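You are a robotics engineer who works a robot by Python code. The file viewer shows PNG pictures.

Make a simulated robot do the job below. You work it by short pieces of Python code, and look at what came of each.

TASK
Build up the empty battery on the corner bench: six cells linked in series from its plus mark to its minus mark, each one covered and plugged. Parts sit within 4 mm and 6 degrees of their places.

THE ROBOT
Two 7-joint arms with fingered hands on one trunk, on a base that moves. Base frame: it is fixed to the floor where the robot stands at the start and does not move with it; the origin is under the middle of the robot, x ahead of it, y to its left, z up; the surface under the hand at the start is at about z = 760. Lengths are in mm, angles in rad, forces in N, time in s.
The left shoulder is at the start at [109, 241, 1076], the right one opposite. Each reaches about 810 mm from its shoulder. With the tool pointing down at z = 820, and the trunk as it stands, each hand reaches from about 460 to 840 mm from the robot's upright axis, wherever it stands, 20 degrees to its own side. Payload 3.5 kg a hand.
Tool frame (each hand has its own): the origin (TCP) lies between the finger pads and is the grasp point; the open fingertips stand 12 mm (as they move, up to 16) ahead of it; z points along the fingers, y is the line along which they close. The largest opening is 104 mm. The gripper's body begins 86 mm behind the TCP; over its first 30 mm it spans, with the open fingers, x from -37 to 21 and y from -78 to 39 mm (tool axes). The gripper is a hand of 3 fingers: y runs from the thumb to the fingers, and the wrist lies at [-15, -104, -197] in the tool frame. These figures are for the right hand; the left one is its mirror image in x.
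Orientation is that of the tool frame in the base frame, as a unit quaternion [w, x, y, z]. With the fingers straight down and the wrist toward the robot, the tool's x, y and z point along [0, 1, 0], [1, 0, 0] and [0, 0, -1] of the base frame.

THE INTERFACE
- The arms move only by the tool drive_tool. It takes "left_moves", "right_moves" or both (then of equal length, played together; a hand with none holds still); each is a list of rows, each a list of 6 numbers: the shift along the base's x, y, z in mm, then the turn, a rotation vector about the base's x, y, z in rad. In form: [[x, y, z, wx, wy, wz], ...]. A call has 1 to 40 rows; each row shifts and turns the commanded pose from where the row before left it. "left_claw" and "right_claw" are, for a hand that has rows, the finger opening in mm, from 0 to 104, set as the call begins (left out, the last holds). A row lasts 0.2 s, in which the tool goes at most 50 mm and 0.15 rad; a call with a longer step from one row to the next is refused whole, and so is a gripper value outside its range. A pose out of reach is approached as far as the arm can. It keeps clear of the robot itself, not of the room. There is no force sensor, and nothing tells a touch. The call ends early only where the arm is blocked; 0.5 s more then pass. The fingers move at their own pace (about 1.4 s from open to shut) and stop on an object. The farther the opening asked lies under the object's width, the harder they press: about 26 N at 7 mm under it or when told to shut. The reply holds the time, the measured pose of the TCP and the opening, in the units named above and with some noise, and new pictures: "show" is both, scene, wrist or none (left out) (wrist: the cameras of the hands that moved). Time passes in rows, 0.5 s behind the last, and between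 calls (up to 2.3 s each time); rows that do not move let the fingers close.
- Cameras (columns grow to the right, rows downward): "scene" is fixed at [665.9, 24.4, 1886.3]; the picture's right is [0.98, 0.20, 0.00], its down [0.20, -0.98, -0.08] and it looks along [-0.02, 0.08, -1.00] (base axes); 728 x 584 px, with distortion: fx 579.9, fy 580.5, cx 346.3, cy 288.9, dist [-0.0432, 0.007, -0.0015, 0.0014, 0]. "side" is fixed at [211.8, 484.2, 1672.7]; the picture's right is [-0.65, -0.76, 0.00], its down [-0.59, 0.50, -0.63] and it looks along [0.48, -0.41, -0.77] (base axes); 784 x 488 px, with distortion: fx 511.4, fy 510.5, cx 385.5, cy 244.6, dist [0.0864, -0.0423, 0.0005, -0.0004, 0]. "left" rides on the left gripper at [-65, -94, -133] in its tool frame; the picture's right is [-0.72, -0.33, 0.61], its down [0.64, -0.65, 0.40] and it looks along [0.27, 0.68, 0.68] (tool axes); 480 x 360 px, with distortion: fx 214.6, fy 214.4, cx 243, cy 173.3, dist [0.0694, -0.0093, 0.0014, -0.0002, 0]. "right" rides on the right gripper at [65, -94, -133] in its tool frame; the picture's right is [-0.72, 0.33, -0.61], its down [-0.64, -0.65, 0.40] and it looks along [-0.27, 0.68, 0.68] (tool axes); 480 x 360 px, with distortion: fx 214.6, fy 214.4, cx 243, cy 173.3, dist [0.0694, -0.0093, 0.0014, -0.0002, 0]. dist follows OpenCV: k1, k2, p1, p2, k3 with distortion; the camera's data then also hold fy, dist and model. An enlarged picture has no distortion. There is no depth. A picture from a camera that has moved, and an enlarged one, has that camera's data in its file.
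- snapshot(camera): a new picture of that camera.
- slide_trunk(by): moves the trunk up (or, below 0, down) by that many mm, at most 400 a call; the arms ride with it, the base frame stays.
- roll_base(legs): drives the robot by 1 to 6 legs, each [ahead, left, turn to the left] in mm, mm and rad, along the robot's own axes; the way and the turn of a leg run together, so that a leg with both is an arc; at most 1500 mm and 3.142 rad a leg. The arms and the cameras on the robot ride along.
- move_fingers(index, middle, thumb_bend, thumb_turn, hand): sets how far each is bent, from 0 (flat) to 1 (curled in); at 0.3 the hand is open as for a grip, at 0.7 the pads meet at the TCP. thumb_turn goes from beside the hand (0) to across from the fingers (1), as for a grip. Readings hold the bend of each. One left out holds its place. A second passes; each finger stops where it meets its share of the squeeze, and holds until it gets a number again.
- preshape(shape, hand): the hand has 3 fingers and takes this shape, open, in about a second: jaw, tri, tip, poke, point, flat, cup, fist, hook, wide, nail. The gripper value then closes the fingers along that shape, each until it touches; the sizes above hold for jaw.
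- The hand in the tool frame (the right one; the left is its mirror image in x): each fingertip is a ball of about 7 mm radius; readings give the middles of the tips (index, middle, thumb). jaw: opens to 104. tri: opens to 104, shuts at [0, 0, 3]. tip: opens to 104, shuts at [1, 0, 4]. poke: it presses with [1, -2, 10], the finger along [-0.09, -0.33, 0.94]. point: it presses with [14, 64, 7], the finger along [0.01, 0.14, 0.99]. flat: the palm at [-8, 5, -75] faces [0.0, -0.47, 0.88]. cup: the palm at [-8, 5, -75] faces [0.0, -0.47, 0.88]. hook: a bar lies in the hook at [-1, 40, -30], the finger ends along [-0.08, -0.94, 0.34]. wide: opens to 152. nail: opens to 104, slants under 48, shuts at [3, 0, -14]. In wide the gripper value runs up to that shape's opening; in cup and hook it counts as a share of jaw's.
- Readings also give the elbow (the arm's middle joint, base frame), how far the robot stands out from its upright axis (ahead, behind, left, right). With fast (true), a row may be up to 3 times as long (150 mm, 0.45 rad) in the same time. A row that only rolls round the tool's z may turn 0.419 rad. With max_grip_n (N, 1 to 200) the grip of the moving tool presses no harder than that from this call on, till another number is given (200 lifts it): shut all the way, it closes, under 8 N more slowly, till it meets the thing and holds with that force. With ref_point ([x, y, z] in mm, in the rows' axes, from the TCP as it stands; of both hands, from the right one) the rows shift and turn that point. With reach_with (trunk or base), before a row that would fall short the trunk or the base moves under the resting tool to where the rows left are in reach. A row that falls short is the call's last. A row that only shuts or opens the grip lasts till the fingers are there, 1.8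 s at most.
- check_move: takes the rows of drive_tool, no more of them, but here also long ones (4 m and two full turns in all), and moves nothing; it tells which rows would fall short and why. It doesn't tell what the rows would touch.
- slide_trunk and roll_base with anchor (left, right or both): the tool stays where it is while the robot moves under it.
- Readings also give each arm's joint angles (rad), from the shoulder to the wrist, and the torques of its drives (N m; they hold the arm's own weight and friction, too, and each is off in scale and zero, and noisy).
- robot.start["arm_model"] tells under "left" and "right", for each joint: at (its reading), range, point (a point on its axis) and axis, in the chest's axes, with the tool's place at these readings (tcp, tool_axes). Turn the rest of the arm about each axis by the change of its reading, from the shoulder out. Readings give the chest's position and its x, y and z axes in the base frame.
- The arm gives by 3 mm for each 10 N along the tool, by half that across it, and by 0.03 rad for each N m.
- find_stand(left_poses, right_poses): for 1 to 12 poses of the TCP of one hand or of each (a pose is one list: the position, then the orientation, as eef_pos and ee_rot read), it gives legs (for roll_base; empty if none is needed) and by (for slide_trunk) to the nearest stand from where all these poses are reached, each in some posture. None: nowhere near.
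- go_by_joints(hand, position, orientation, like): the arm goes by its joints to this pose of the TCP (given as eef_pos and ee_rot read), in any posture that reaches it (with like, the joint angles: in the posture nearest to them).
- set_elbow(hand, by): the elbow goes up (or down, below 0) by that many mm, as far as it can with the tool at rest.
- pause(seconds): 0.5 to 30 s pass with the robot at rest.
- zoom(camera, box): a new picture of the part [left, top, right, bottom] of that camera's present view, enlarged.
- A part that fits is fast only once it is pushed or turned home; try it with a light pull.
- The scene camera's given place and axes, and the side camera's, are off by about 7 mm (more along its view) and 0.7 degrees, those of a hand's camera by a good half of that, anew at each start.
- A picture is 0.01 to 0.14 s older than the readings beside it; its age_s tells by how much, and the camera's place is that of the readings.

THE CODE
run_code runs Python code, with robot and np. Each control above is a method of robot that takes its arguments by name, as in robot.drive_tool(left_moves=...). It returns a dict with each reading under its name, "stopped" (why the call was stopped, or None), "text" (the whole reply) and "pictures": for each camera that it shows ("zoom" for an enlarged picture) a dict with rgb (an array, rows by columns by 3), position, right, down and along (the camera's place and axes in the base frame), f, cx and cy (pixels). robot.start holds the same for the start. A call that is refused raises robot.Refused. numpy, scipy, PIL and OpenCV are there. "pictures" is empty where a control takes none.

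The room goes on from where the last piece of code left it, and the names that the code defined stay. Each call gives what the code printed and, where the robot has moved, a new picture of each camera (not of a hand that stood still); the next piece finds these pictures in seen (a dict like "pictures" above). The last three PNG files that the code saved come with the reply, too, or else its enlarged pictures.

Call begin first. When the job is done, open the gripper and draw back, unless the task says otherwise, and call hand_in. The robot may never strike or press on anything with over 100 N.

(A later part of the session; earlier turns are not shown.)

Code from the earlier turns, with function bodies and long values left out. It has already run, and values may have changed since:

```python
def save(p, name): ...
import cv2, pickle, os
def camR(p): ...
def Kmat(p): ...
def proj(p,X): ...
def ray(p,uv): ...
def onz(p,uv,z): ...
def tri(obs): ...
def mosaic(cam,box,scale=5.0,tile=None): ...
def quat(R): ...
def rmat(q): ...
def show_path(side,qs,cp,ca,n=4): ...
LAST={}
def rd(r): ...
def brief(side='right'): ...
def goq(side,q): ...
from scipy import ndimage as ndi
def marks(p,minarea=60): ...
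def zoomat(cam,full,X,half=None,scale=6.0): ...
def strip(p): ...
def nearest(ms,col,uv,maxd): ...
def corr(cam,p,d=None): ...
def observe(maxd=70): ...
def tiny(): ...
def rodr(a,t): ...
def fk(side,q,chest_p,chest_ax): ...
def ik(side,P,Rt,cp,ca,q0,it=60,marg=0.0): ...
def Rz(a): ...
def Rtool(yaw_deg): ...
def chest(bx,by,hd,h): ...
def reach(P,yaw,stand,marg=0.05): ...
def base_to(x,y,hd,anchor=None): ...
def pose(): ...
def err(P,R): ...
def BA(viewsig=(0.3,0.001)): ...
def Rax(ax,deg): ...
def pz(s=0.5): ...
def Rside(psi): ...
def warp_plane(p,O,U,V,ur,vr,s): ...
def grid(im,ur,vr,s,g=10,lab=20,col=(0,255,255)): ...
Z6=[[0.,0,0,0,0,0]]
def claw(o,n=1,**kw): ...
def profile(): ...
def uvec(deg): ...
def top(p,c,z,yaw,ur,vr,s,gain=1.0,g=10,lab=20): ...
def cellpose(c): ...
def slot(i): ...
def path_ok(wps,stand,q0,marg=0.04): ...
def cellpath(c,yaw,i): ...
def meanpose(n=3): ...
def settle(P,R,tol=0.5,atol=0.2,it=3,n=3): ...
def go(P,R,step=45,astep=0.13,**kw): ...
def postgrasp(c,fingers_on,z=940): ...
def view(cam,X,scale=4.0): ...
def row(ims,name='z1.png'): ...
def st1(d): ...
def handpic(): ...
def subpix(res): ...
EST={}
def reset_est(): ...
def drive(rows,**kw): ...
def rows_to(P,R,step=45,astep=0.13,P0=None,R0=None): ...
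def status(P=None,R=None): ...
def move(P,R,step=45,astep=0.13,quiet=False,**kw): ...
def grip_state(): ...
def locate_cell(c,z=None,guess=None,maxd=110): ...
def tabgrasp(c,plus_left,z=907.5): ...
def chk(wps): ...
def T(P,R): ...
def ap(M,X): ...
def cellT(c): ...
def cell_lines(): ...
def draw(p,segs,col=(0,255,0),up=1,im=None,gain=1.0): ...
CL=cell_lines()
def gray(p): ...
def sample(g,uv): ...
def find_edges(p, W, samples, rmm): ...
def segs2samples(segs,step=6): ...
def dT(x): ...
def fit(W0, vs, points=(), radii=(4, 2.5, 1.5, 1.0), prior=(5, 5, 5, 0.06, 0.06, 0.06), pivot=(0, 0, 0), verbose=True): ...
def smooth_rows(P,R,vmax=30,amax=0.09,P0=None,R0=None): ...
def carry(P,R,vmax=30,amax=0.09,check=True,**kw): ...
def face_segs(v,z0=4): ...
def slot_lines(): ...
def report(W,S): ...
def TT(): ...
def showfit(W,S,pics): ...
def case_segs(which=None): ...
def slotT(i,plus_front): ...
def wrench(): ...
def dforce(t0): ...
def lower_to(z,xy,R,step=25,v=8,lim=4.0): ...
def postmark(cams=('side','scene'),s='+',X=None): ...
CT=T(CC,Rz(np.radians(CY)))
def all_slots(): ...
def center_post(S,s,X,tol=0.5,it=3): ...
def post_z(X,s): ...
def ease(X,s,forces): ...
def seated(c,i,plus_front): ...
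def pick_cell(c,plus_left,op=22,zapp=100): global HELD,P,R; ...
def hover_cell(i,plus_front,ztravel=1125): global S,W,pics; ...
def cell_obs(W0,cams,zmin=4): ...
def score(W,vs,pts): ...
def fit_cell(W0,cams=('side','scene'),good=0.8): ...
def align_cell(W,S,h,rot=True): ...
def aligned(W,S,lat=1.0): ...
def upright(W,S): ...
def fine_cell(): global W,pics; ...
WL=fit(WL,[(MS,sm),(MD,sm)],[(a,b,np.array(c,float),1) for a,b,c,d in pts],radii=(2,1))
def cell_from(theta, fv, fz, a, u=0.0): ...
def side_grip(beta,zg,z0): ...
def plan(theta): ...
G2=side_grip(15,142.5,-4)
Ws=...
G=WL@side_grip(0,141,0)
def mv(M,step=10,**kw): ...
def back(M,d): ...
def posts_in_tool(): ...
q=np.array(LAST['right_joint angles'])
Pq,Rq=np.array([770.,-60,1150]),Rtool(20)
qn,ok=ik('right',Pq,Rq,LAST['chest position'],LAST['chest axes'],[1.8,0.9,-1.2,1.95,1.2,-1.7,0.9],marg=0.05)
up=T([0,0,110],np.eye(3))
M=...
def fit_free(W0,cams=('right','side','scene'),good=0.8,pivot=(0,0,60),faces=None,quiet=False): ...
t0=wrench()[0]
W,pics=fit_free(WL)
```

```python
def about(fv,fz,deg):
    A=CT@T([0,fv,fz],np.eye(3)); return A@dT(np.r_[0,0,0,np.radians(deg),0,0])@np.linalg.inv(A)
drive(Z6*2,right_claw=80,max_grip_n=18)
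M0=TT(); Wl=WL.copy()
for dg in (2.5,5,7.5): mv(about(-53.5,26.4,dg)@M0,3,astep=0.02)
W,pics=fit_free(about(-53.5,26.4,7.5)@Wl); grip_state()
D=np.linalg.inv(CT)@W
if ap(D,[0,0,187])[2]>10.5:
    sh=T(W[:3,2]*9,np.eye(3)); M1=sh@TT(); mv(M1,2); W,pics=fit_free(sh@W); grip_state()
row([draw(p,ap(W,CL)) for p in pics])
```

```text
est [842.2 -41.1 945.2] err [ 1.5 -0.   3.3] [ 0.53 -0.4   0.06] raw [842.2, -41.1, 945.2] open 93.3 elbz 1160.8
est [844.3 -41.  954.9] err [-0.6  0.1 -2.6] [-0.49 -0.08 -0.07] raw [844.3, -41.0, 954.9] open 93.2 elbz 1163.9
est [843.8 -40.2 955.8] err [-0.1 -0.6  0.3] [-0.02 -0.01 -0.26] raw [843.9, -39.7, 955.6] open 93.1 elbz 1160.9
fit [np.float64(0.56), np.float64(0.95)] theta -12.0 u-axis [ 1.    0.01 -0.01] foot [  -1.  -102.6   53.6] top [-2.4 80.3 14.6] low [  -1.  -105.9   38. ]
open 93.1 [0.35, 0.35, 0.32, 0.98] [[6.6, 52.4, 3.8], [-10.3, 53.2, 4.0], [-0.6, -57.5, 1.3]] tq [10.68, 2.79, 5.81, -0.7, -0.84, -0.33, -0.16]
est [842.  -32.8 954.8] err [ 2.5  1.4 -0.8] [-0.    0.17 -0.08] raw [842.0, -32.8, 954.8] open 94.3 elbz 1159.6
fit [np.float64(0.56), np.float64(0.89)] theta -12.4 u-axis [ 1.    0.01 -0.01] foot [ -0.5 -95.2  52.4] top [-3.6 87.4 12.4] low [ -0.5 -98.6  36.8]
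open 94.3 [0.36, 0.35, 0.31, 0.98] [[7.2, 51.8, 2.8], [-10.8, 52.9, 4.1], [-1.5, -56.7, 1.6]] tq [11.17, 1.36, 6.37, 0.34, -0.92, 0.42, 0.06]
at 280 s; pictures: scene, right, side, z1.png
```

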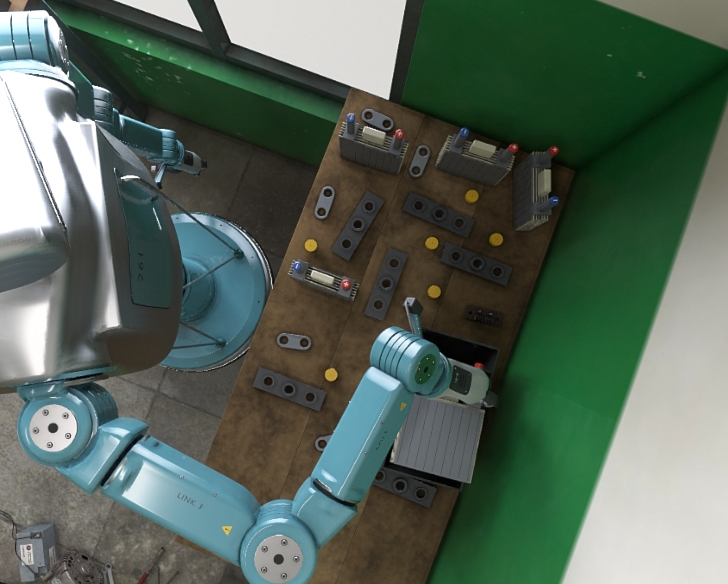

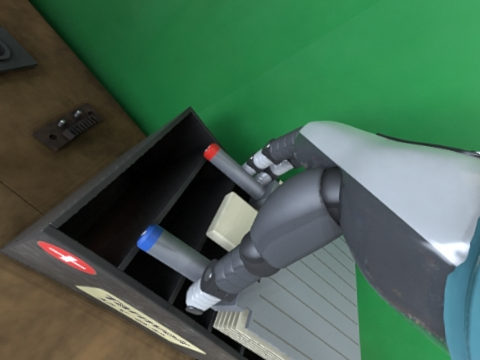

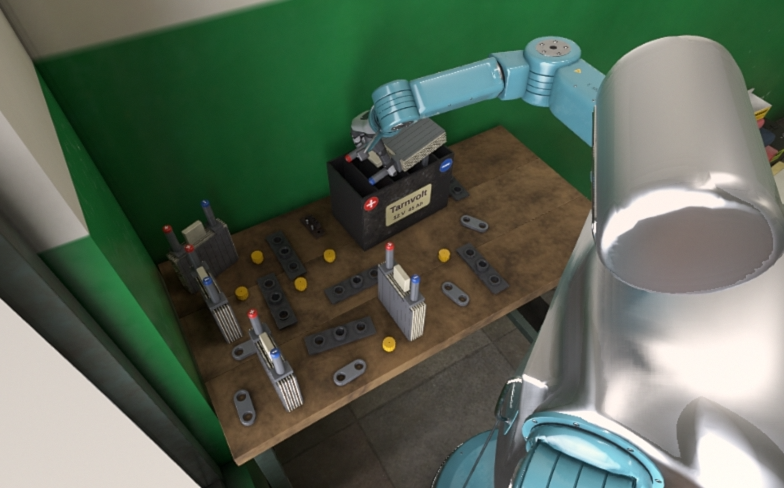

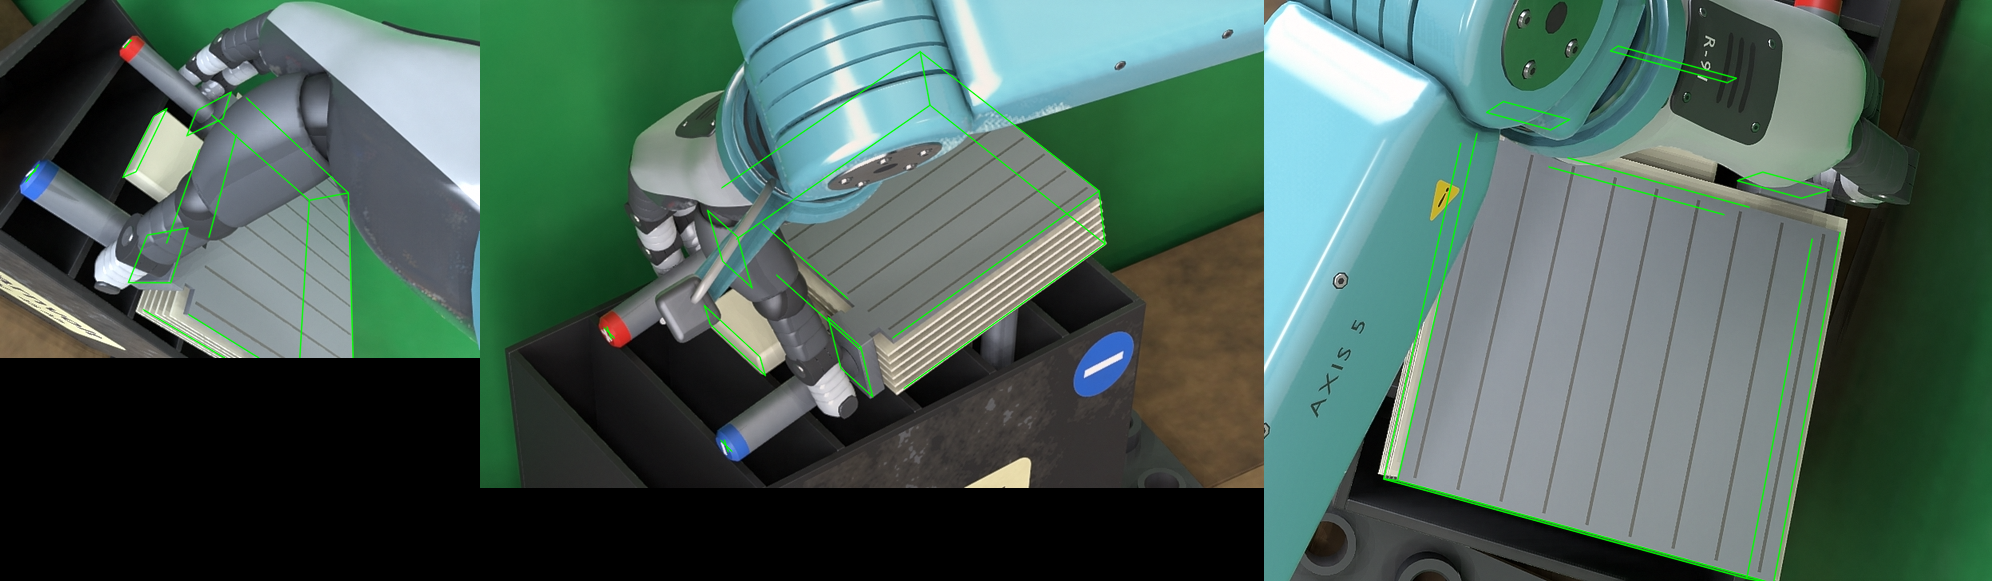

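```python
d=CT[:3,:3]@np.array([1.5,1.0,-4.0]); drive([[float(x) for x in np.r_[d/3,0,0,0]]]*3); pz()
W,pics=fit_free(about(-53.5,26.4,-2.2)@W)
drive(Z6*2,right_claw=80,max_grip_n=4); drive(Z6*2,right_claw=113); pz(); reset_est()
W,pics=fit_free(W); WL=W.copy()
G=WL@G2; print(G[:3,3],EST['P'])
t0=wrench()[0]; mv(back(G,8),3,astep=0.05); print(dforce(t0).round(1)); t0=wrench()[0]; mv(G,3); print(dforce(t0).round(1)); grip_state()
W,pics=fit_free(W); row([draw(p,ap(W,CL)) for p in pics])
```

```text
fit [np.float64(0.55), np.float64(0.92)] theta -14.2 u-axis [ 1.   -0.   -0.01] foot [ -1.3 -92.6  53.2] top [-1.  88.7  7.4] low [ -1.4 -96.5  37.7]
fit [np.float64(0.54), np.float64(0.91)] theta -14.2 u-axis [ 1.   -0.   -0.01] foot [ -1.3 -92.6  53.2] top [-1.  88.7  7.5] low [ -1.4 -96.5  37.7]
[842.2  -31.26 945.28] [847.  -30.8 951.7]
est [842.5 -27.7 952.2] err [0.1 0.3 0. ] [0.04 0.18 0.07] raw [842.5, -27.8, 952.2] open 110.1 elbz 1165.0
[0.5 0.2 0.5]
est [842.1 -30.4 945.4] err [ 0.1 -0.9 -0.1] [ 0.06 -0.07  0.06] raw [842.0, -29.3, 945.5] open 114.1 elbz 1160.0
[-0.6 -0.7  0.7]
open 114.1 [0.27, 0.28, 0.38, 0.97] [[6.2, 64.9, -1.3], [-11.4, 62.8, 2.2], [-0.2, -64.4, -0.4]] tq [10.48, 1.42, 4.86, -0.41, -0.43, -0.11, -0.1]
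fit [np.float64(0.37), np.float64(1.0)] theta -14.1 u-axis [ 1.   -0.   -0.01] foot [ -1.3 -92.6  53.1] top [-1.  88.7  7.4] low [ -1.4 -96.5  37.6]
at 288 s; pictures: scene, right, side, z1.png
```

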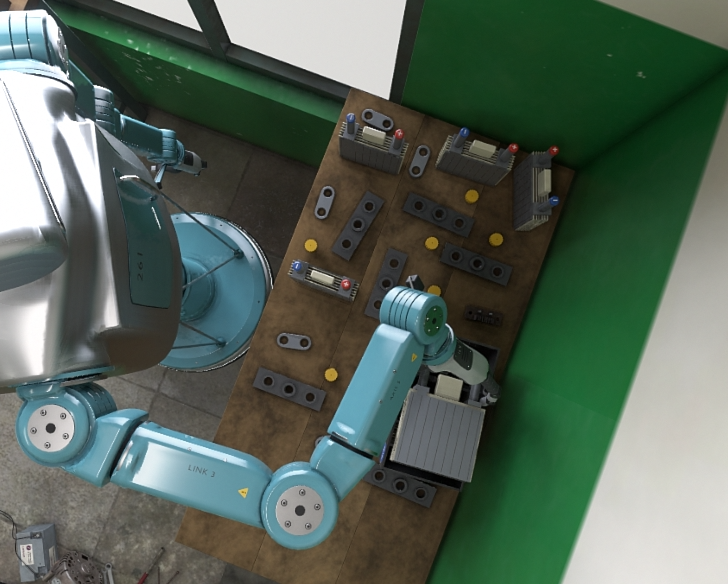

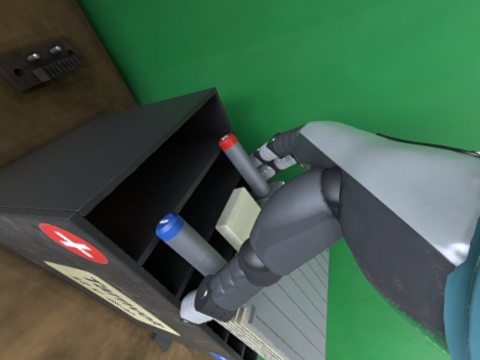

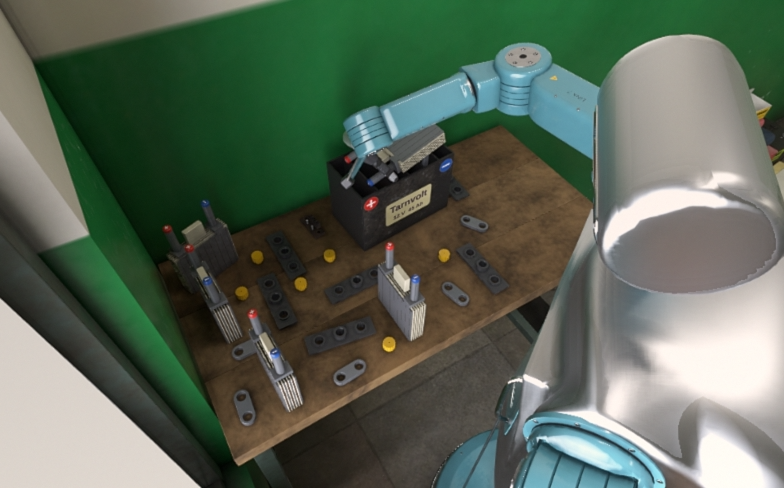

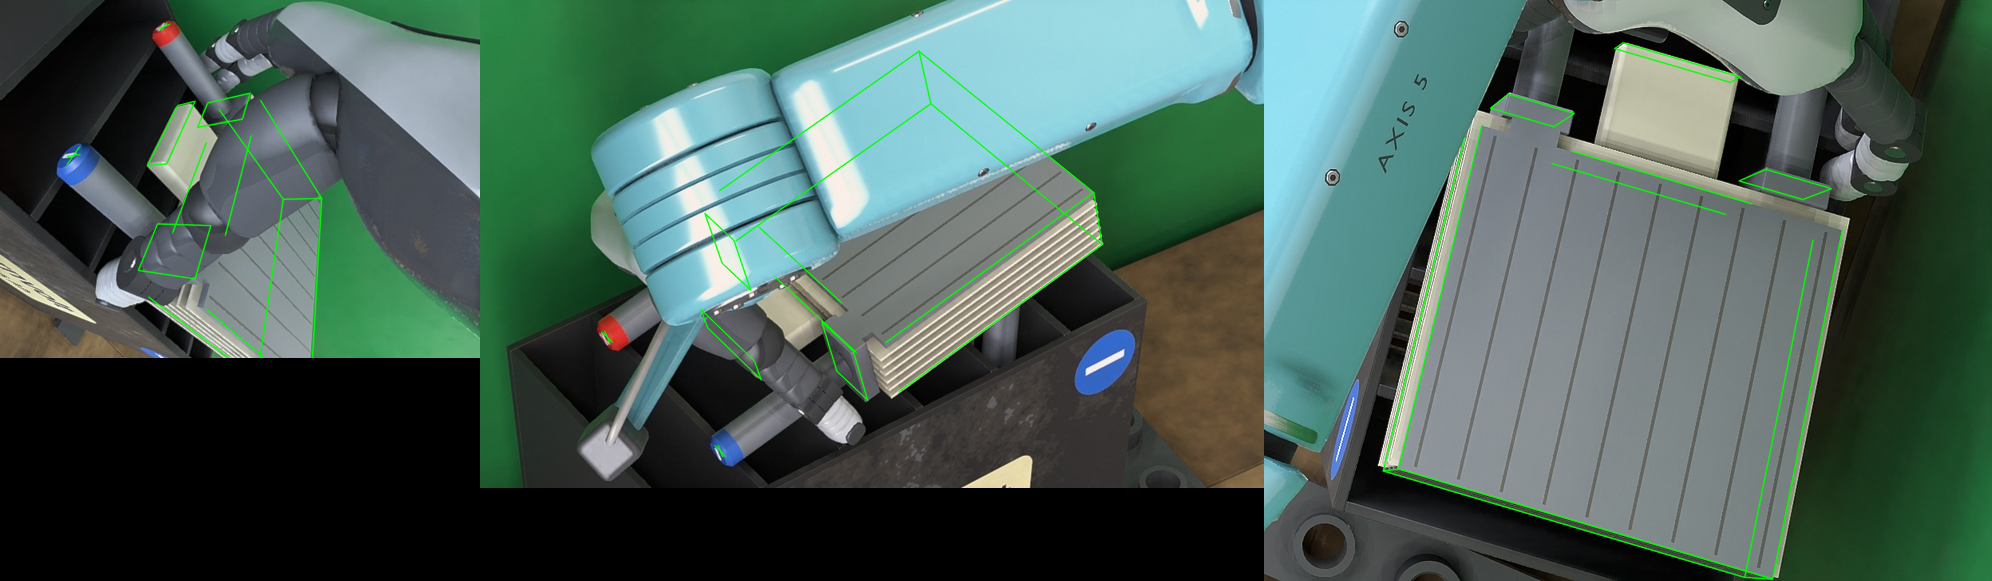

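```python
def plan2(theta,u=0.0):
    if theta<=0: return cell_from(theta,-53.5,26.8,44.4,u)
    if theta<=62.9: return cell_from(theta,-68.5,26.8,np.interp(theta,[0,25,55],[29.4,29.4,38]),u)
    return cell_from(theta,-82,0,np.interp(theta,[62.9,90],[8.4,14]),u)
drive(Z6*3,right_claw=80,max_grip_n=5); pz(); drive(Z6*2,right_claw=80,max_grip_n=14); drive(Z6*3,right_claw=80,max_grip_n=200); pz(); grip_state()
W,pics=fit_free(W); GG=np.linalg.inv(W)@TT()
def gstate(W):
    g=np.linalg.inv(W)@TT(); zt=g[:3,2]; s=-g[1,3]/zt[1]
    print('   grip: cross z_cell %.1f z0 %.1f u %.1f beta %.1f'%(g[2,3]+s*zt[2],s,g[0,3],np.degrees(np.arctan2(-zt[2],zt[1]))),'open',LAST['right_opening'],LAST['right_fingertips']); return s
gstate(W)
def tilt_to(a,b,u=-0.5,n=None):
    global W,pics
    n=n or int(np.ceil(abs(b-a)/2.5)); rows=[]; P0,R0=EST['P'],EST['R']; M0=plan2(a,u)@GG; e0=P0-M0[:3,3]
    for j,t in enumerate(np.linspace(a,b,n+1)[1:]):
        M=plan2(t,u)@GG; Pn=M[:3,3]+e0*(1-(j+1)/n); rows+=rows_to(Pn,M[:3,:3],50,0.15,P0,R0); P0,R0=Pn,M[:3,:3]
    drive(rows); status(P0,R0); W,pics=fit_free(TT()@np.linalg.inv(GG)); return gstate(W)
for a,b in ((-14.1,-5),(-5,5),(5,17),(17,30)):
    s=tilt_to(a,b)
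    if s>0: print('slipping'); break
row([draw(p,ap(W,CL)) for p in pics])
```

```text
open 96.3 [0.33, 0.34, 0.32, 0.97] [[5.8, 55.1, 4.3], [-10.4, 54.2, 4.0], [0.2, -56.6, 3.1]] tq [9.5, 2.67, 3.9, -1.25, -0.46, -0.63, -0.03]
fit [np.float64(0.38), np.float64(1.0)] theta -14.1 u-axis [ 1.    0.01 -0.01] foot [ -2.3 -91.4  52.3] top [-4.2 89.9  6.7] low [ -2.4 -95.3  36.8]
   grip: cross z_cell 142.7 z0 -2.8 u 2.0 beta 15.0 open 96.3 [[5.8, 55.1, 4.3], [-10.4, 54.2, 4.0], [0.2, -56.6, 3.1]]
est [843.9 -30.8 959.2] err [1.5 0.5 2.7] [ 0.01 -0.43 -0.21] raw [843.9, -30.8, 959.2] open 96.4 elbz 1164.6
fit [np.float64(0.54), np.float64(0.92)] theta -7.2 u-axis [ 1.   -0.01 -0.  ] foot [ -3.4 -95.4  48.1] top [-0.9 90.1 24.8] low [ -3.5 -97.4  32.3]
   grip: cross z_cell 141.4 z0 -1.8 u 1.6 beta 12.9 open 96.4 [[5.8, 55.1, 4.3], [-10.4, 54.2, 4.0], [2.1, -57.5, 3.1]]
est [844.9 -34.1 980.5] err [ 0.2  1.4 -0.3] [-0.23  0.02  0.43] raw [844.8, -34.8, 980.7] open 97.9 elbz 1167.8
fit [np.float64(0.81), np.float64(0.83)] theta 4.5 u-axis [ 1.   -0.02  0.  ] foot [ -3.8 -99.9  40.6] top [ 0.6 86.5 55.4] low [ -3.7 -98.6  24.7]
   grip: cross z_cell 141.8 z0 -1.7 u 1.8 beta 14.3 open 97.9 [[5.8, 55.1, 4.3], [-9.6, 53.1, 4.1], [1.4, -57.2, 1.3]]
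est [ 843.4  -40.3 1003.2] err [ 1.1  0.4 -0.4] [0.13 0.01 0.28] raw [842.8, -40.6, 1003.4] open 96.5 elbz 1175.3
fit [np.float64(0.92), np.float64(0.74)] theta 17.9 u-axis [ 1.   -0.02  0.  ] foot [  -3.3 -100.8   32.8] top [-0.3 77.1 90.1] low [ -3.2 -95.9  17.5]
   grip: cross z_cell 142.3 z0 -3.6 u 1.5 beta 16.0 open 96.5 [[6.9, 53.7, 3.7], [-10.9, 52.8, 4.1], [0.0, -57.2, 2.7]]
est [ 844.1  -54.5 1024.7] err [-0.9  0.5 -0.5] [-0.05 -0.06  0.03] raw [844.6, -54.8, 1025.0] open 96.4 elbz 1168.2
fit [np.float64(0.15), np.float64(0.35)] theta 27.1 u-axis [ 1.   -0.02 -0.02] foot [  -2.4 -100.1   32.1] top [  2.7  66.3 117.2] low [ -2.5 -92.9  17.9]
   grip: cross z_cell 135.8 z0 0.5 u 1.1 beta 12.1 open 96.4 [[4.9, 54.3, 4.0], [-11.0, 52.8, 4.5], [-1.2, -56.3, 2.4]]
slipping
at 297 s; pictures: scene, right, side, z1.png
```

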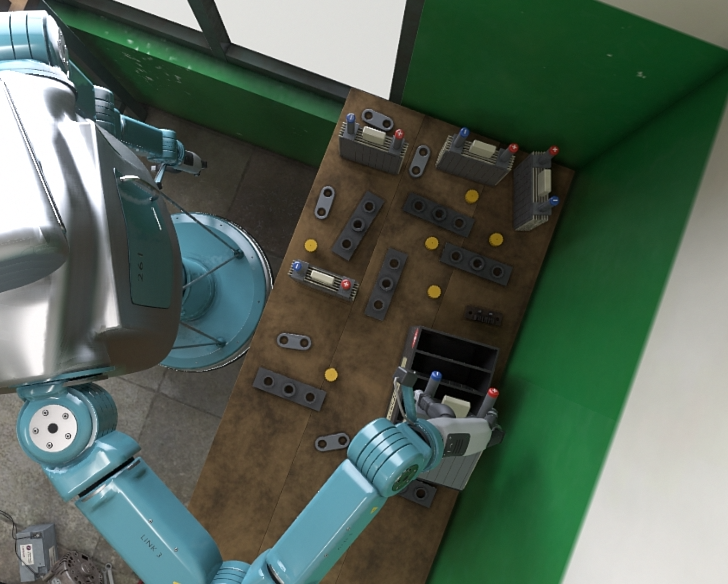

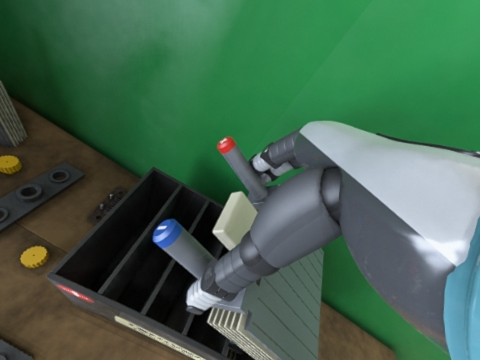

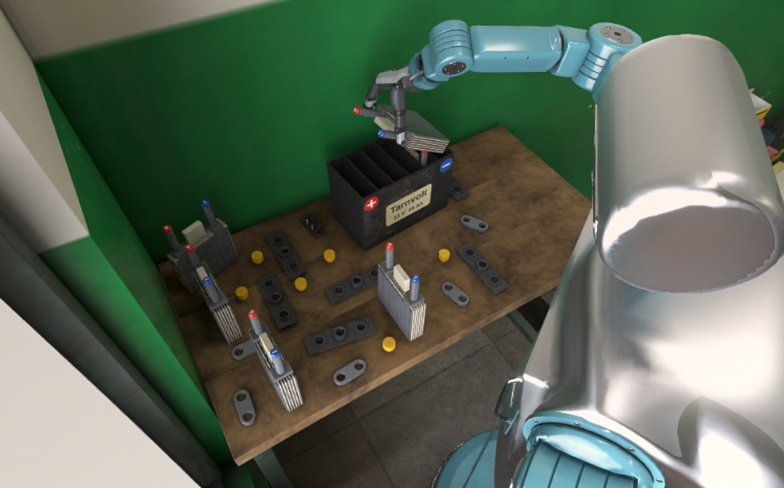

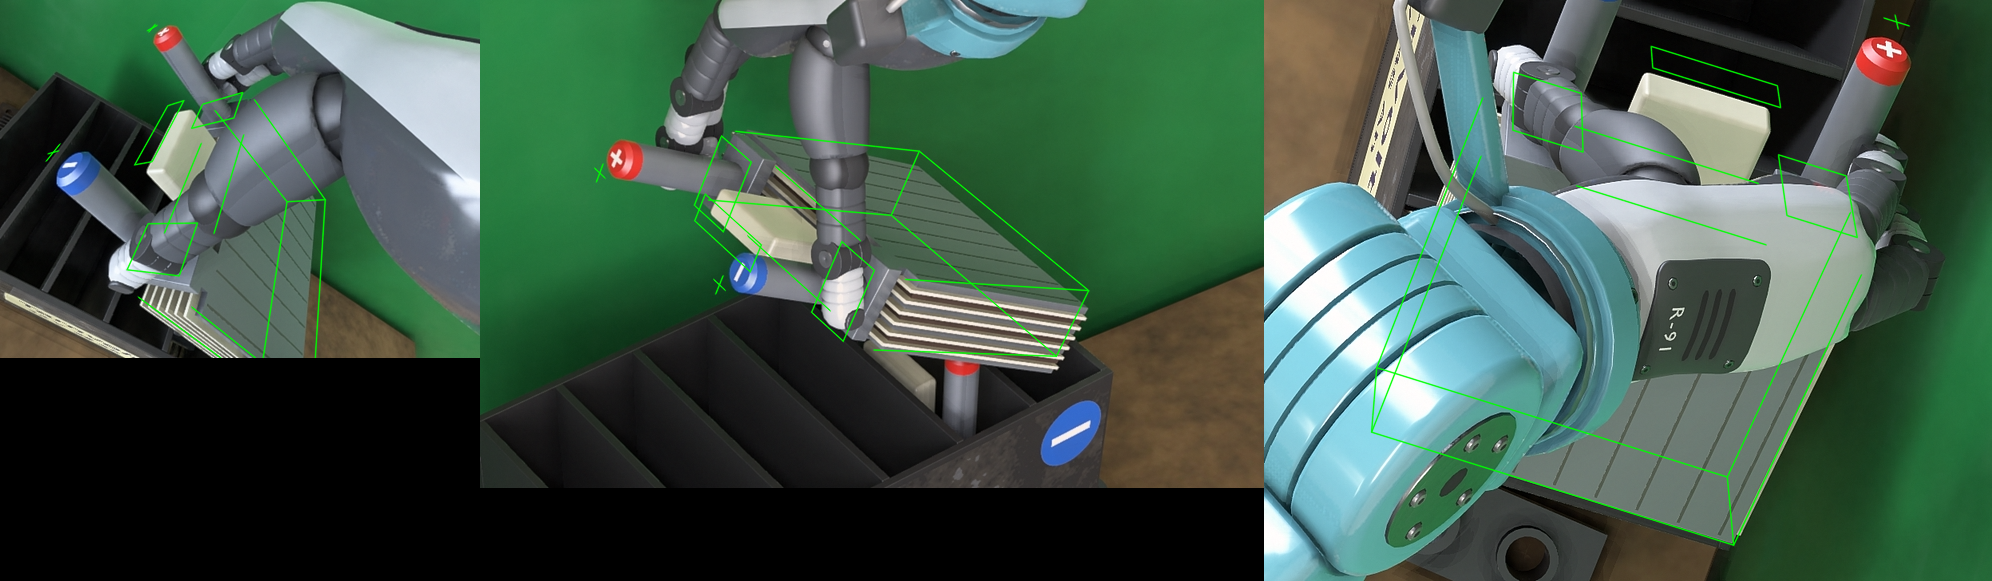

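```python
def fit_free(W0,cams=('right','side','scene'),quiet=False,zmin=4):
    vs=[];pics=[];pts=[];nm=[]
    for cam in cams:
        p=view(cam,ap(W0,[0,0,100]),{'right':1.4,'side':4.6,'scene':4.6}[cam])
        if cam=='right': p['position']=p['position']+EST['P']-pose()[0]
        loc=ap(np.linalg.inv(W0),p['position']); pics.append(p); v=16*np.sign(loc[1]); sg=[]
        if abs(loc[1])/np.linalg.norm(loc)>0.2:
            sg=face_segs(v,zmin)[:None if zmin<=4 else -2]
            if cam=='right': sg=[s for s in sg if s[3]=='g' and s[0][0]<15]; sg=[(a,(b[0],b[1],80),k_,t) for a,b,k_,t in sg]
        if cam=='side': sg+=[((-60.3,vv,zmin),(-60.3,vv,105),'edge','s') for vv in(-16,16)]
        if sg: vs.append((p,segs2samples(sg,7))); nm.append(cam)
        ms=marks(p,300)
        for s,u in(('+',43),('-',-43)):
            X=ap(W0,[u,0,187]); sc=p['f']/np.linalg.norm(X-p['position']); m=nearest(ms,s,proj(p,X)[0],6*sc)
            ob=(p['position']-X)@W0[:3,2]/np.linalg.norm(X-p['position'])
            if m is not None and ob>0.3 and m[2]>0.75*np.pi*(7.5*sc)**2: pts.append((p,[u,0,187],m[1],3))
    W=fit(W0,[],pts,pivot=(0,0,187),radii=(8,),verbose=False,prior=(3,3,3,.01,.01,.02)) if pts else W0
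    W=fit(W,vs,pts,pivot=(0,0,187),radii=(3,2,1),verbose=False,prior=(3,3,3,.03,.03,.03)); sc={n:round(float(score(W,[v],[])[0]),2) for n,v in zip(nm,vs)}
    D=np.linalg.inv(CT)@W
    if not quiet: print('fit',sc,'pts',len(pts),round(score(W,vs,pts)[1],1),'theta %.1f'%np.degrees(np.arctan2(D[2,2],D[1,2])),'u-axis',(D[:3,0]*100).round(1),'foot',D[:3,3].round(1),'top',ap(D,[0,0,187]).round(1),'low',ap(D,[0,16,0]).round(1),'up',ap(D,[0,-16,0]).round(1))
    return W,pics
W,pics=fit_free(TT()@np.linalg.inv(GG)); gstate(W)
row([draw(p,ap(W,CL)) for p in pics])
```

```text
fit {'right': 0.03, 'side': 0.12, 'scene': 0.2} pts 5 2.9 theta 30.5 u-axis [99.8  2.5  6.5] foot [   8.4 -104.3   25.2] top [ -1.8  56.6 120. ] low [  9.1 -96.1  11.4] up [   7.8 -112.4   38.9]
   grip: cross z_cell 143.9 z0 -4.1 u 1.6 beta 15.5 open 96.4 [[4.9, 54.3, 4.0], [-11.0, 52.8, 4.5], [-1.2, -56.3, 2.4]]
at 297 s; pictures: z1.png
```

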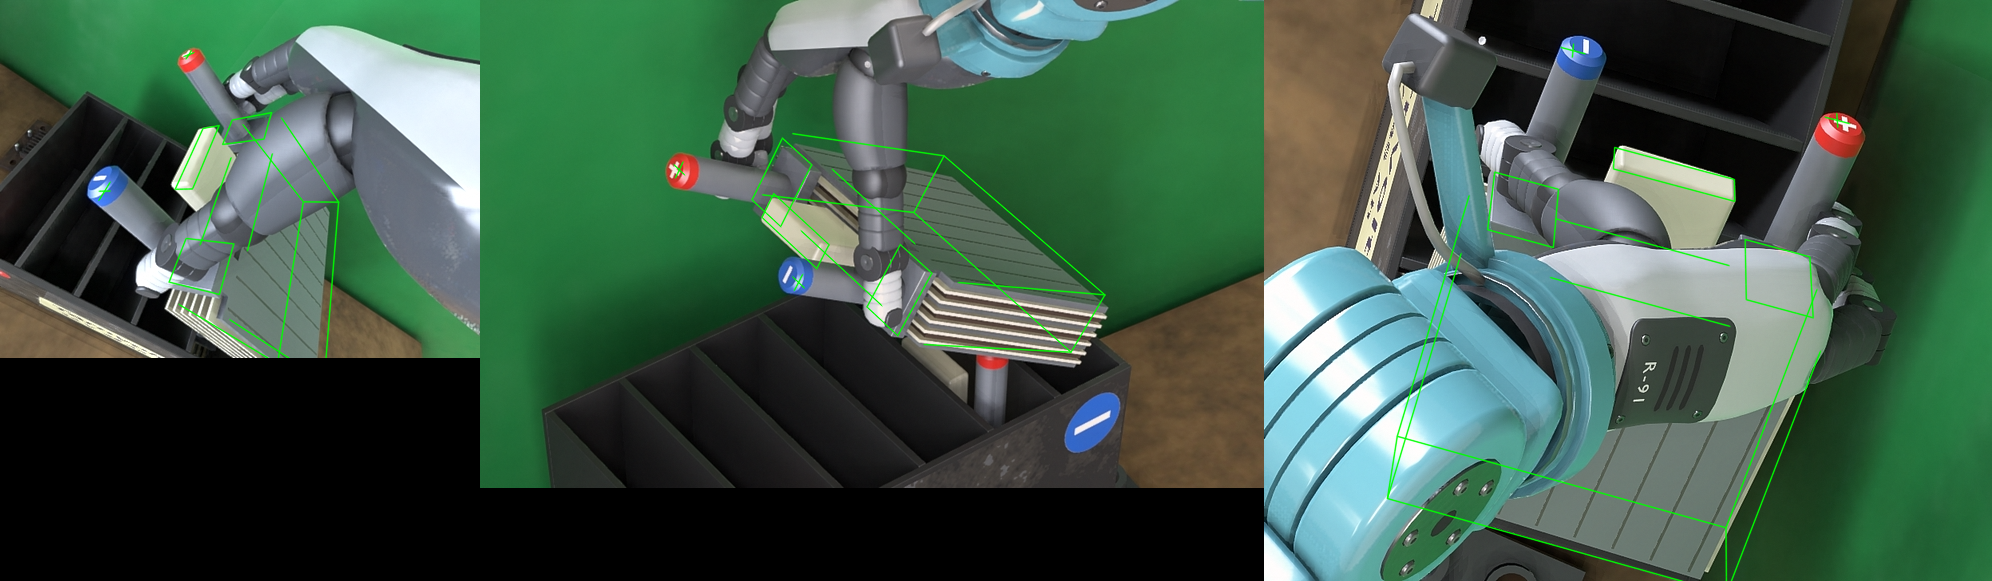

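```python
def fit_free(W0,cams=('right','side','scene'),quiet=False,zmin=4):
    vs=[];pics=[];pts=[];nm=[]
    for cam in cams:
        p=view(cam,ap(W0,[0,0,95]),{'right':1.4,'side':4.6,'scene':4.4}[cam])
        if cam=='right': p['position']=p['position']+EST['P']-pose()[0]
        loc=ap(np.linalg.inv(W0),p['position']); pics.append(p); v=16*np.sign(loc[1]); sg=[]
        if abs(loc[1])/np.linalg.norm(loc)>0.2:
            sg=face_segs(v,zmin)[:None if zmin<=4 else -2]
            if cam=='right': sg=[s for s in sg if s[3]=='g' and s[0][0]<15]; sg=[(a,(b[0],b[1],80),k_,t) for a,b,k_,t in sg]
        if cam=='side': sg+=[((-60.3,vv,zmin),(-60.3,vv,105),'edge','s') for vv in(-16,16)]
        if sg: vs.append((p,segs2samples(sg,7))); nm.append(cam)
        for s,u in(('+',43),('-',-43)):
            X=ap(W0,[u,0,187]); z=view(cam,X,6 if cam!='right' else 4)
            if cam=='right': z['position']=z['position']+EST['P']-pose()[0]
            sc=z['f']/np.linalg.norm(X-z['position']); m=nearest(marks(z,300),s,proj(z,X)[0],8*sc)
            ob=(z['position']-X)@W0[:3,2]/np.linalg.norm(X-z['position'])
            if m is not None and ob>0.2 and m[2]>0.7*np.pi*(7.5*sc)**2: pts.append((z,[u,0,187],m[1],3 if cam!='right' else 1))
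    best=None; Pv=T([0,0,187],np.eye(3))
    W1=fit(W0,[],pts,pivot=(0,0,187),radii=(30,10),verbose=False,prior=(10,10,10,.003,.1,.1)) if pts else W0
    for rx,ry in [(a,b) for b in (0,0.8,-0.8) for a in (0,1,-1,2,-2)]:
        W=fit(W1@Pv@dT(np.r_[0,0,0,np.radians([rx,ry,0])])@np.linalg.inv(Pv),vs,pts,pivot=(0,0,187),radii=(2,1.2),verbose=False,prior=(2,2,2,.02,.01,.01)); sc,pe=score(W,vs,pts)
        if best is None or sc-0.05*pe>best[0]: best=(sc-0.05*pe,W)
    W=best[1]; sc={n:round(float(score(W,[v],[])[0]),2) for n,v in zip(nm,vs)}; D=np.linalg.inv(CT)@W
    if not quiet: print('fit',sc,'pts',len(pts),round(score(W,vs,pts)[1],1),'theta %.1f'%np.degrees(np.arctan2(D[2,2],D[1,2])),'u-axis',(D[:3,0]*100).round(1),'foot',D[:3,3].round(1),'top',ap(D,[0,0,187]).round(1),'low',ap(D,[0,16,0]).round(1),'up',ap(D,[0,-16,0]).round(1))
    return W,pics
W,pics=fit_free(TT()@np.linalg.inv(GG)); gstate(W)
row([draw(p,ap(W,CL)) for p in pics])
```

```text
fit {'right': 0.0, 'side': 0.31, 'scene': 0.09} pts 6 3.3 theta 31.7 u-axis [99.7  3.7  6.8] foot [  10.8 -101.7   21.3] top [ -1.7  57.  119.5] low [ 11.4 -93.3   7.8] up [  10.2 -110.1   34.9]
   grip: cross z_cell 143.4 z0 -2.4 u 1.1 beta 16.7 open 96.4 [[4.9, 54.3, 4.0], [-11.0, 52.8, 4.5], [-1.2, -56.3, 2.4]]
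at 297 s; pictures: z1.png
```

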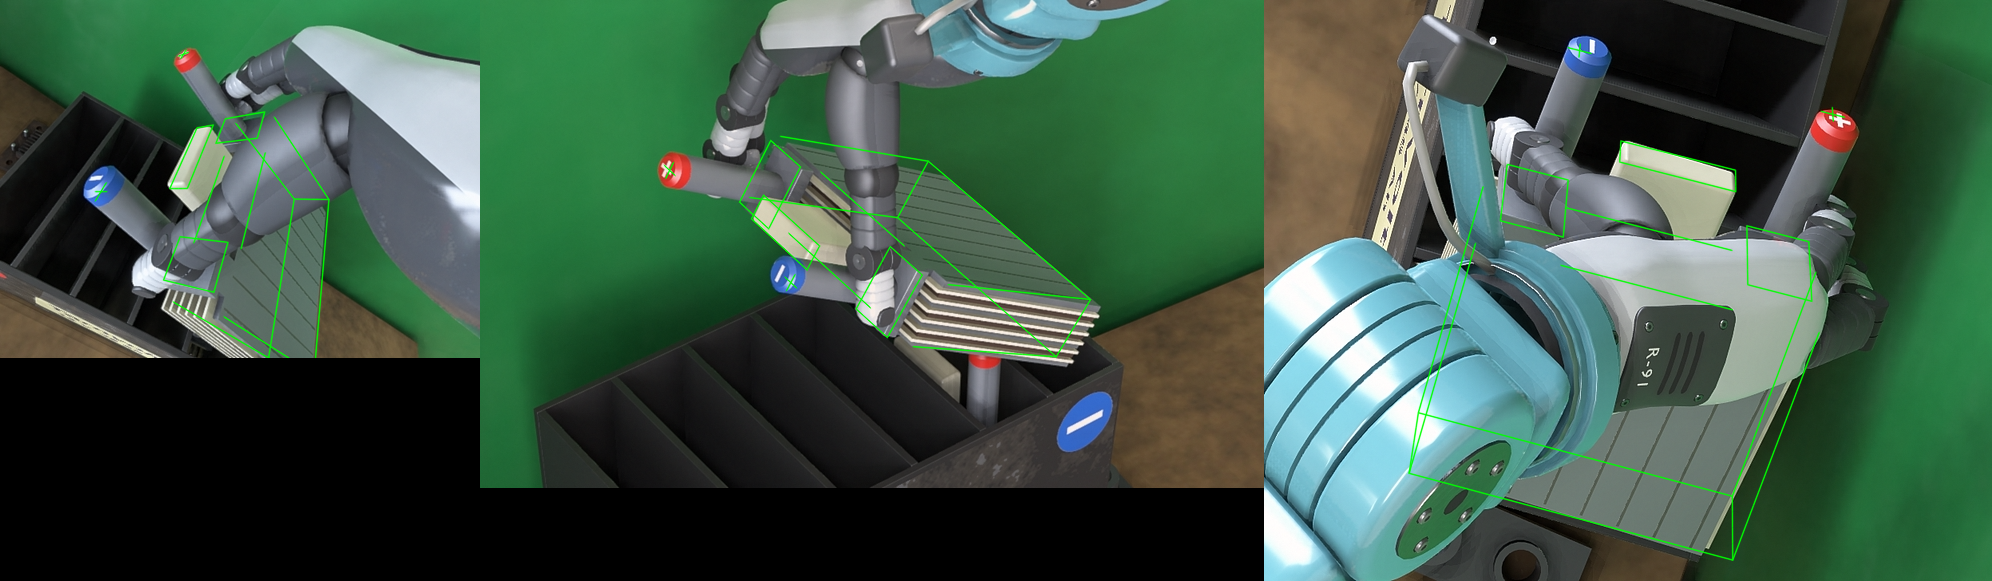

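```python
pr,pd,ps=pics
mp=[(pd,[-43,0,187],(783-480,272)),(pd,[43,0,187],(667-480,169)),(ps,[-43,0,187],(1592-1264,46)),(ps,[43,0,187],(1840-1264,120)),(pd,[-60.3,-16,0],(1099-480,305)),(pd,[-60.3,16,0],(1066-480,365)),(ps,[60.3,-16,0],(1703-1264,555))]
mp=[(a,b,np.array(c,float),1) for a,b,c in mp]
W=fit(TT()@np.linalg.inv(GG),[],mp,pivot=(0,0,140),radii=(30,5),prior=(30,30,30,.3,.3,.3))
def crep(W):
    D=np.linalg.inv(CT)@W; print('theta %.1f'%np.degrees(np.arctan2(D[2,2],D[1,2])),'u-axis',(D[:3,0]*100).round(1),'foot',D[:3,3].round(1),'top',ap(D,[0,0,187]).round(1),'low',ap(D,[0,16,0]).round(1),'up',ap(D,[0,-16,0]).round(1))
crep(W); gstate(W)
for p in (pd,ps): print([(m[0],m[1].round(1),int(m[2]),int(m[3])) for m in marks(p,300)])
row([draw(p,ap(W,CL)) for p in pics])
```

```text
pt [-1.9  0.3]  pt [ 0.4 -0.6]  pt [-0.   0.5]  pt [-0.2 -0.3]  pt [1.  0.7]  pt [ 0.6 -0.2]  pt [ 0.8 -0.4]
theta 32.0 u-axis [100.   -0.6  -0.2] foot [   0.4 -101.1   21.6] top [  1.6  57.6 120.7] low [  0.4 -92.6   8.1] up [   0.4 -109.5   35.2]
   grip: cross z_cell 142.6 z0 -2.9 u 1.1 beta 17.0 open 96.4 [[4.9, 54.3, 4.0], [-11.0, 52.8, 4.5], [-1.2, -56.3, 2.4]]
[('+', array([186.1, 168.5]), 950, 92), ('+', array([500.9, 356.2]), 371, 35), ('-', array([310.4, 281.1]), 1132, 63), ('-', array([604.3, 421.6]), 2311, 233)]
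[('+', array([575.3, 119.8]), 1623, 120), ('-', array([311. ,  49.8]), 1585, 97)]
at 297 s; pictures: z1.png
```

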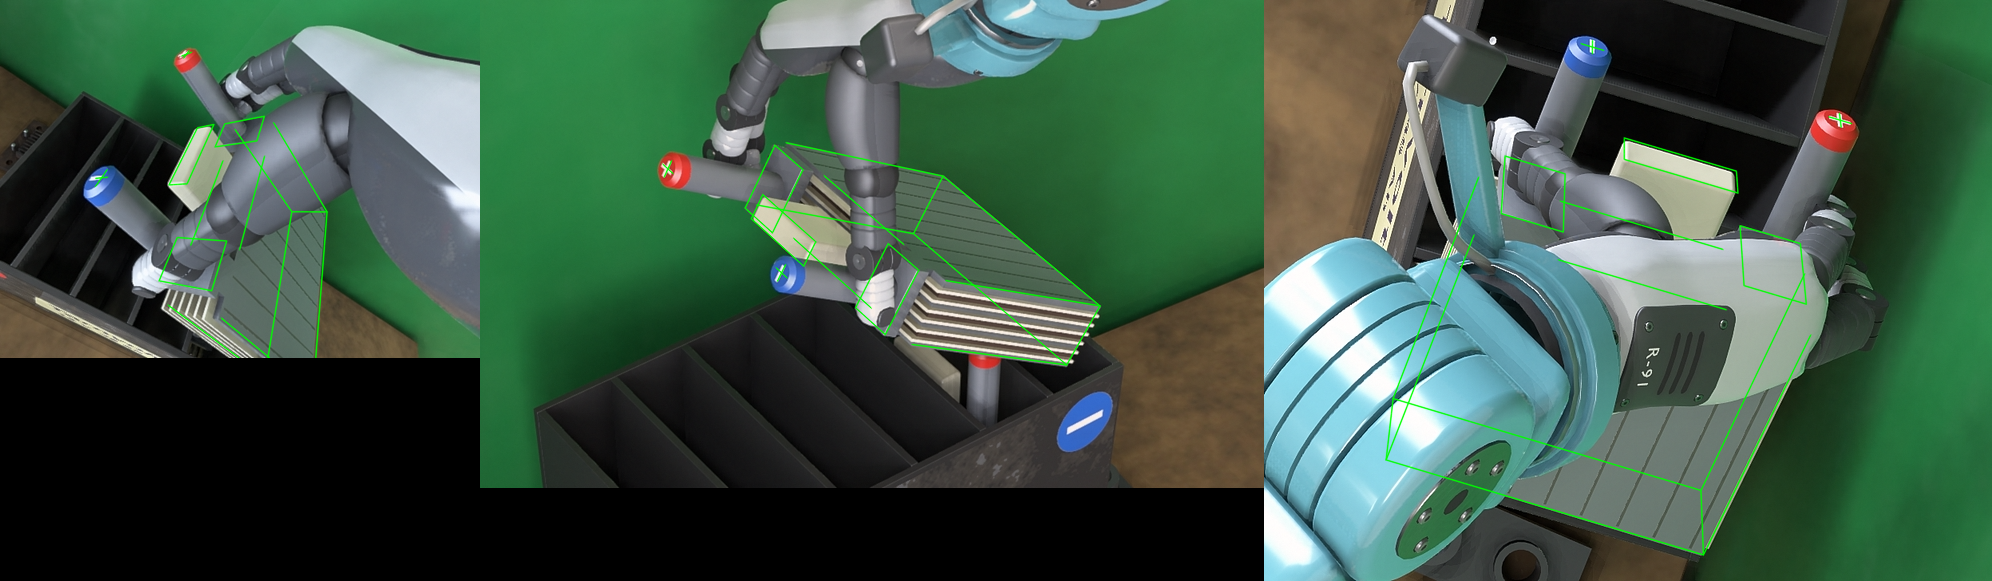

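```python
def marks(p,minarea=60):
    im=np.asarray(p['rgb']).astype(float); R,G,B=im[...,0],im[...,1],im[...,2]; out=[]
    for col,m in (('+',(R>1.6*G)&(R>1.6*B)&(R>70)&(G<1.35*B+12)),('-',(B>1.45*R)&(B>1.25*G)&(B>70))):
        m=ndi.binary_closing(m,iterations=2); lab,n=ndi.label(m)
        for i,sl in enumerate(ndi.find_objects(lab)):
            mm=lab[sl]==i+1
            if mm.sum()<minarea: continue
            if sl[0].start==0 or sl[1].start==0 or sl[0].stop>=im.shape[0] or sl[1].stop>=im.shape[1]: continue
            pts=np.argwhere(mm)[:,::-1].astype(np.int32); hull=np.zeros(mm.shape,np.uint8); cv2.fillConvexPoly(hull,cv2.convexHull(pts),1); hull=hull>0
            w=im[sl].min(2); sat=(im[sl].max(2)-w)/(im[sl].max(2)+1); wh=w*np.clip(1.15-2*sat,0,1)
            lo=np.percentile(wh[mm],50); hi=np.percentile(wh[hull],99.3)
            if hi-lo<35: continue
            thr=lo+0.55*(hi-lo); wm=(wh>thr)&hull; l2,n2=ndi.label(wm)
            if n2==0: continue
            j=np.argmax(ndi.sum((wh-thr)**2,l2,range(1,n2+1)))+1; core=l2==j; reg=ndi.binary_dilation(core,iterations=1)&hull
            wt=np.clip((wh-lo-0.3*(hi-lo))/(0.5*(hi-lo)),0,1)*reg; cy,cx=ndi.center_of_mass(wt)
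            out.append((col,np.array([cx+sl[1].start,cy+sl[0].start]),hull.sum(),core.sum()))
    return out
for p in (pd,ps): print([(m[0],m[1].round(1),int(m[2]),int(m[3])) for m in marks(p,300)])
GG=np.linalg.inv(W)@TT()
def plan2(theta,u=0.0):
    if theta<=45: return cell_from(theta,-64.0,26.4,np.interp(theta,[32,45],[34.3,37]),u)
    if theta<=58.3: return cell_from(theta,-67.0,23.4,np.interp(theta,[45,58.3],[32.8,37.5]),u)
    return cell_from(theta,-82,0,np.interp(theta,[58.3,70,80,90],[9.8,12,15,20]),u)
s=tilt_to(32,42,u=0)
row([draw(p,ap(W,CL)) for p in pics])
```

```text
[('+', array([186.2, 168.5]), 950, 71), ('+', array([502.5, 355.3]), 371, 10), ('-', array([299.4, 273. ]), 1132, 51), ('-', array([604.3, 421.7]), 2311, 206)]
[('+', array([575.2, 119.7]), 1623, 106), ('-', array([327.7,  45.6]), 1585, 55)]
est [ 841.6  -69.4 1037.2] err [-0.1 -0.1 -0. ] [-0.12  0.1  -0.11] raw [841.7, -69.3, 1037.2] open 96.5 elbz 1169.6
fit {'right': 0.82, 'side': 0.5, 'scene': 0.2} pts 6 1.1 theta 42.3 u-axis [100.    0.9   0.7] foot [  1.4 -99.9  14. ] top [ -0.8  38.5 139.8] low [  1.4 -89.1   2.2] up [   1.4 -110.6   25.9]
   grip: cross z_cell 141.1 z0 -2.4 u 1.5 beta 17.1 open 96.5 [[4.9, 54.3, 4.0], [-11.7, 52.9, 4.2], [-1.2, -56.3, 2.4]]
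at 298 s; pictures: scene, right, side, z1.png
```

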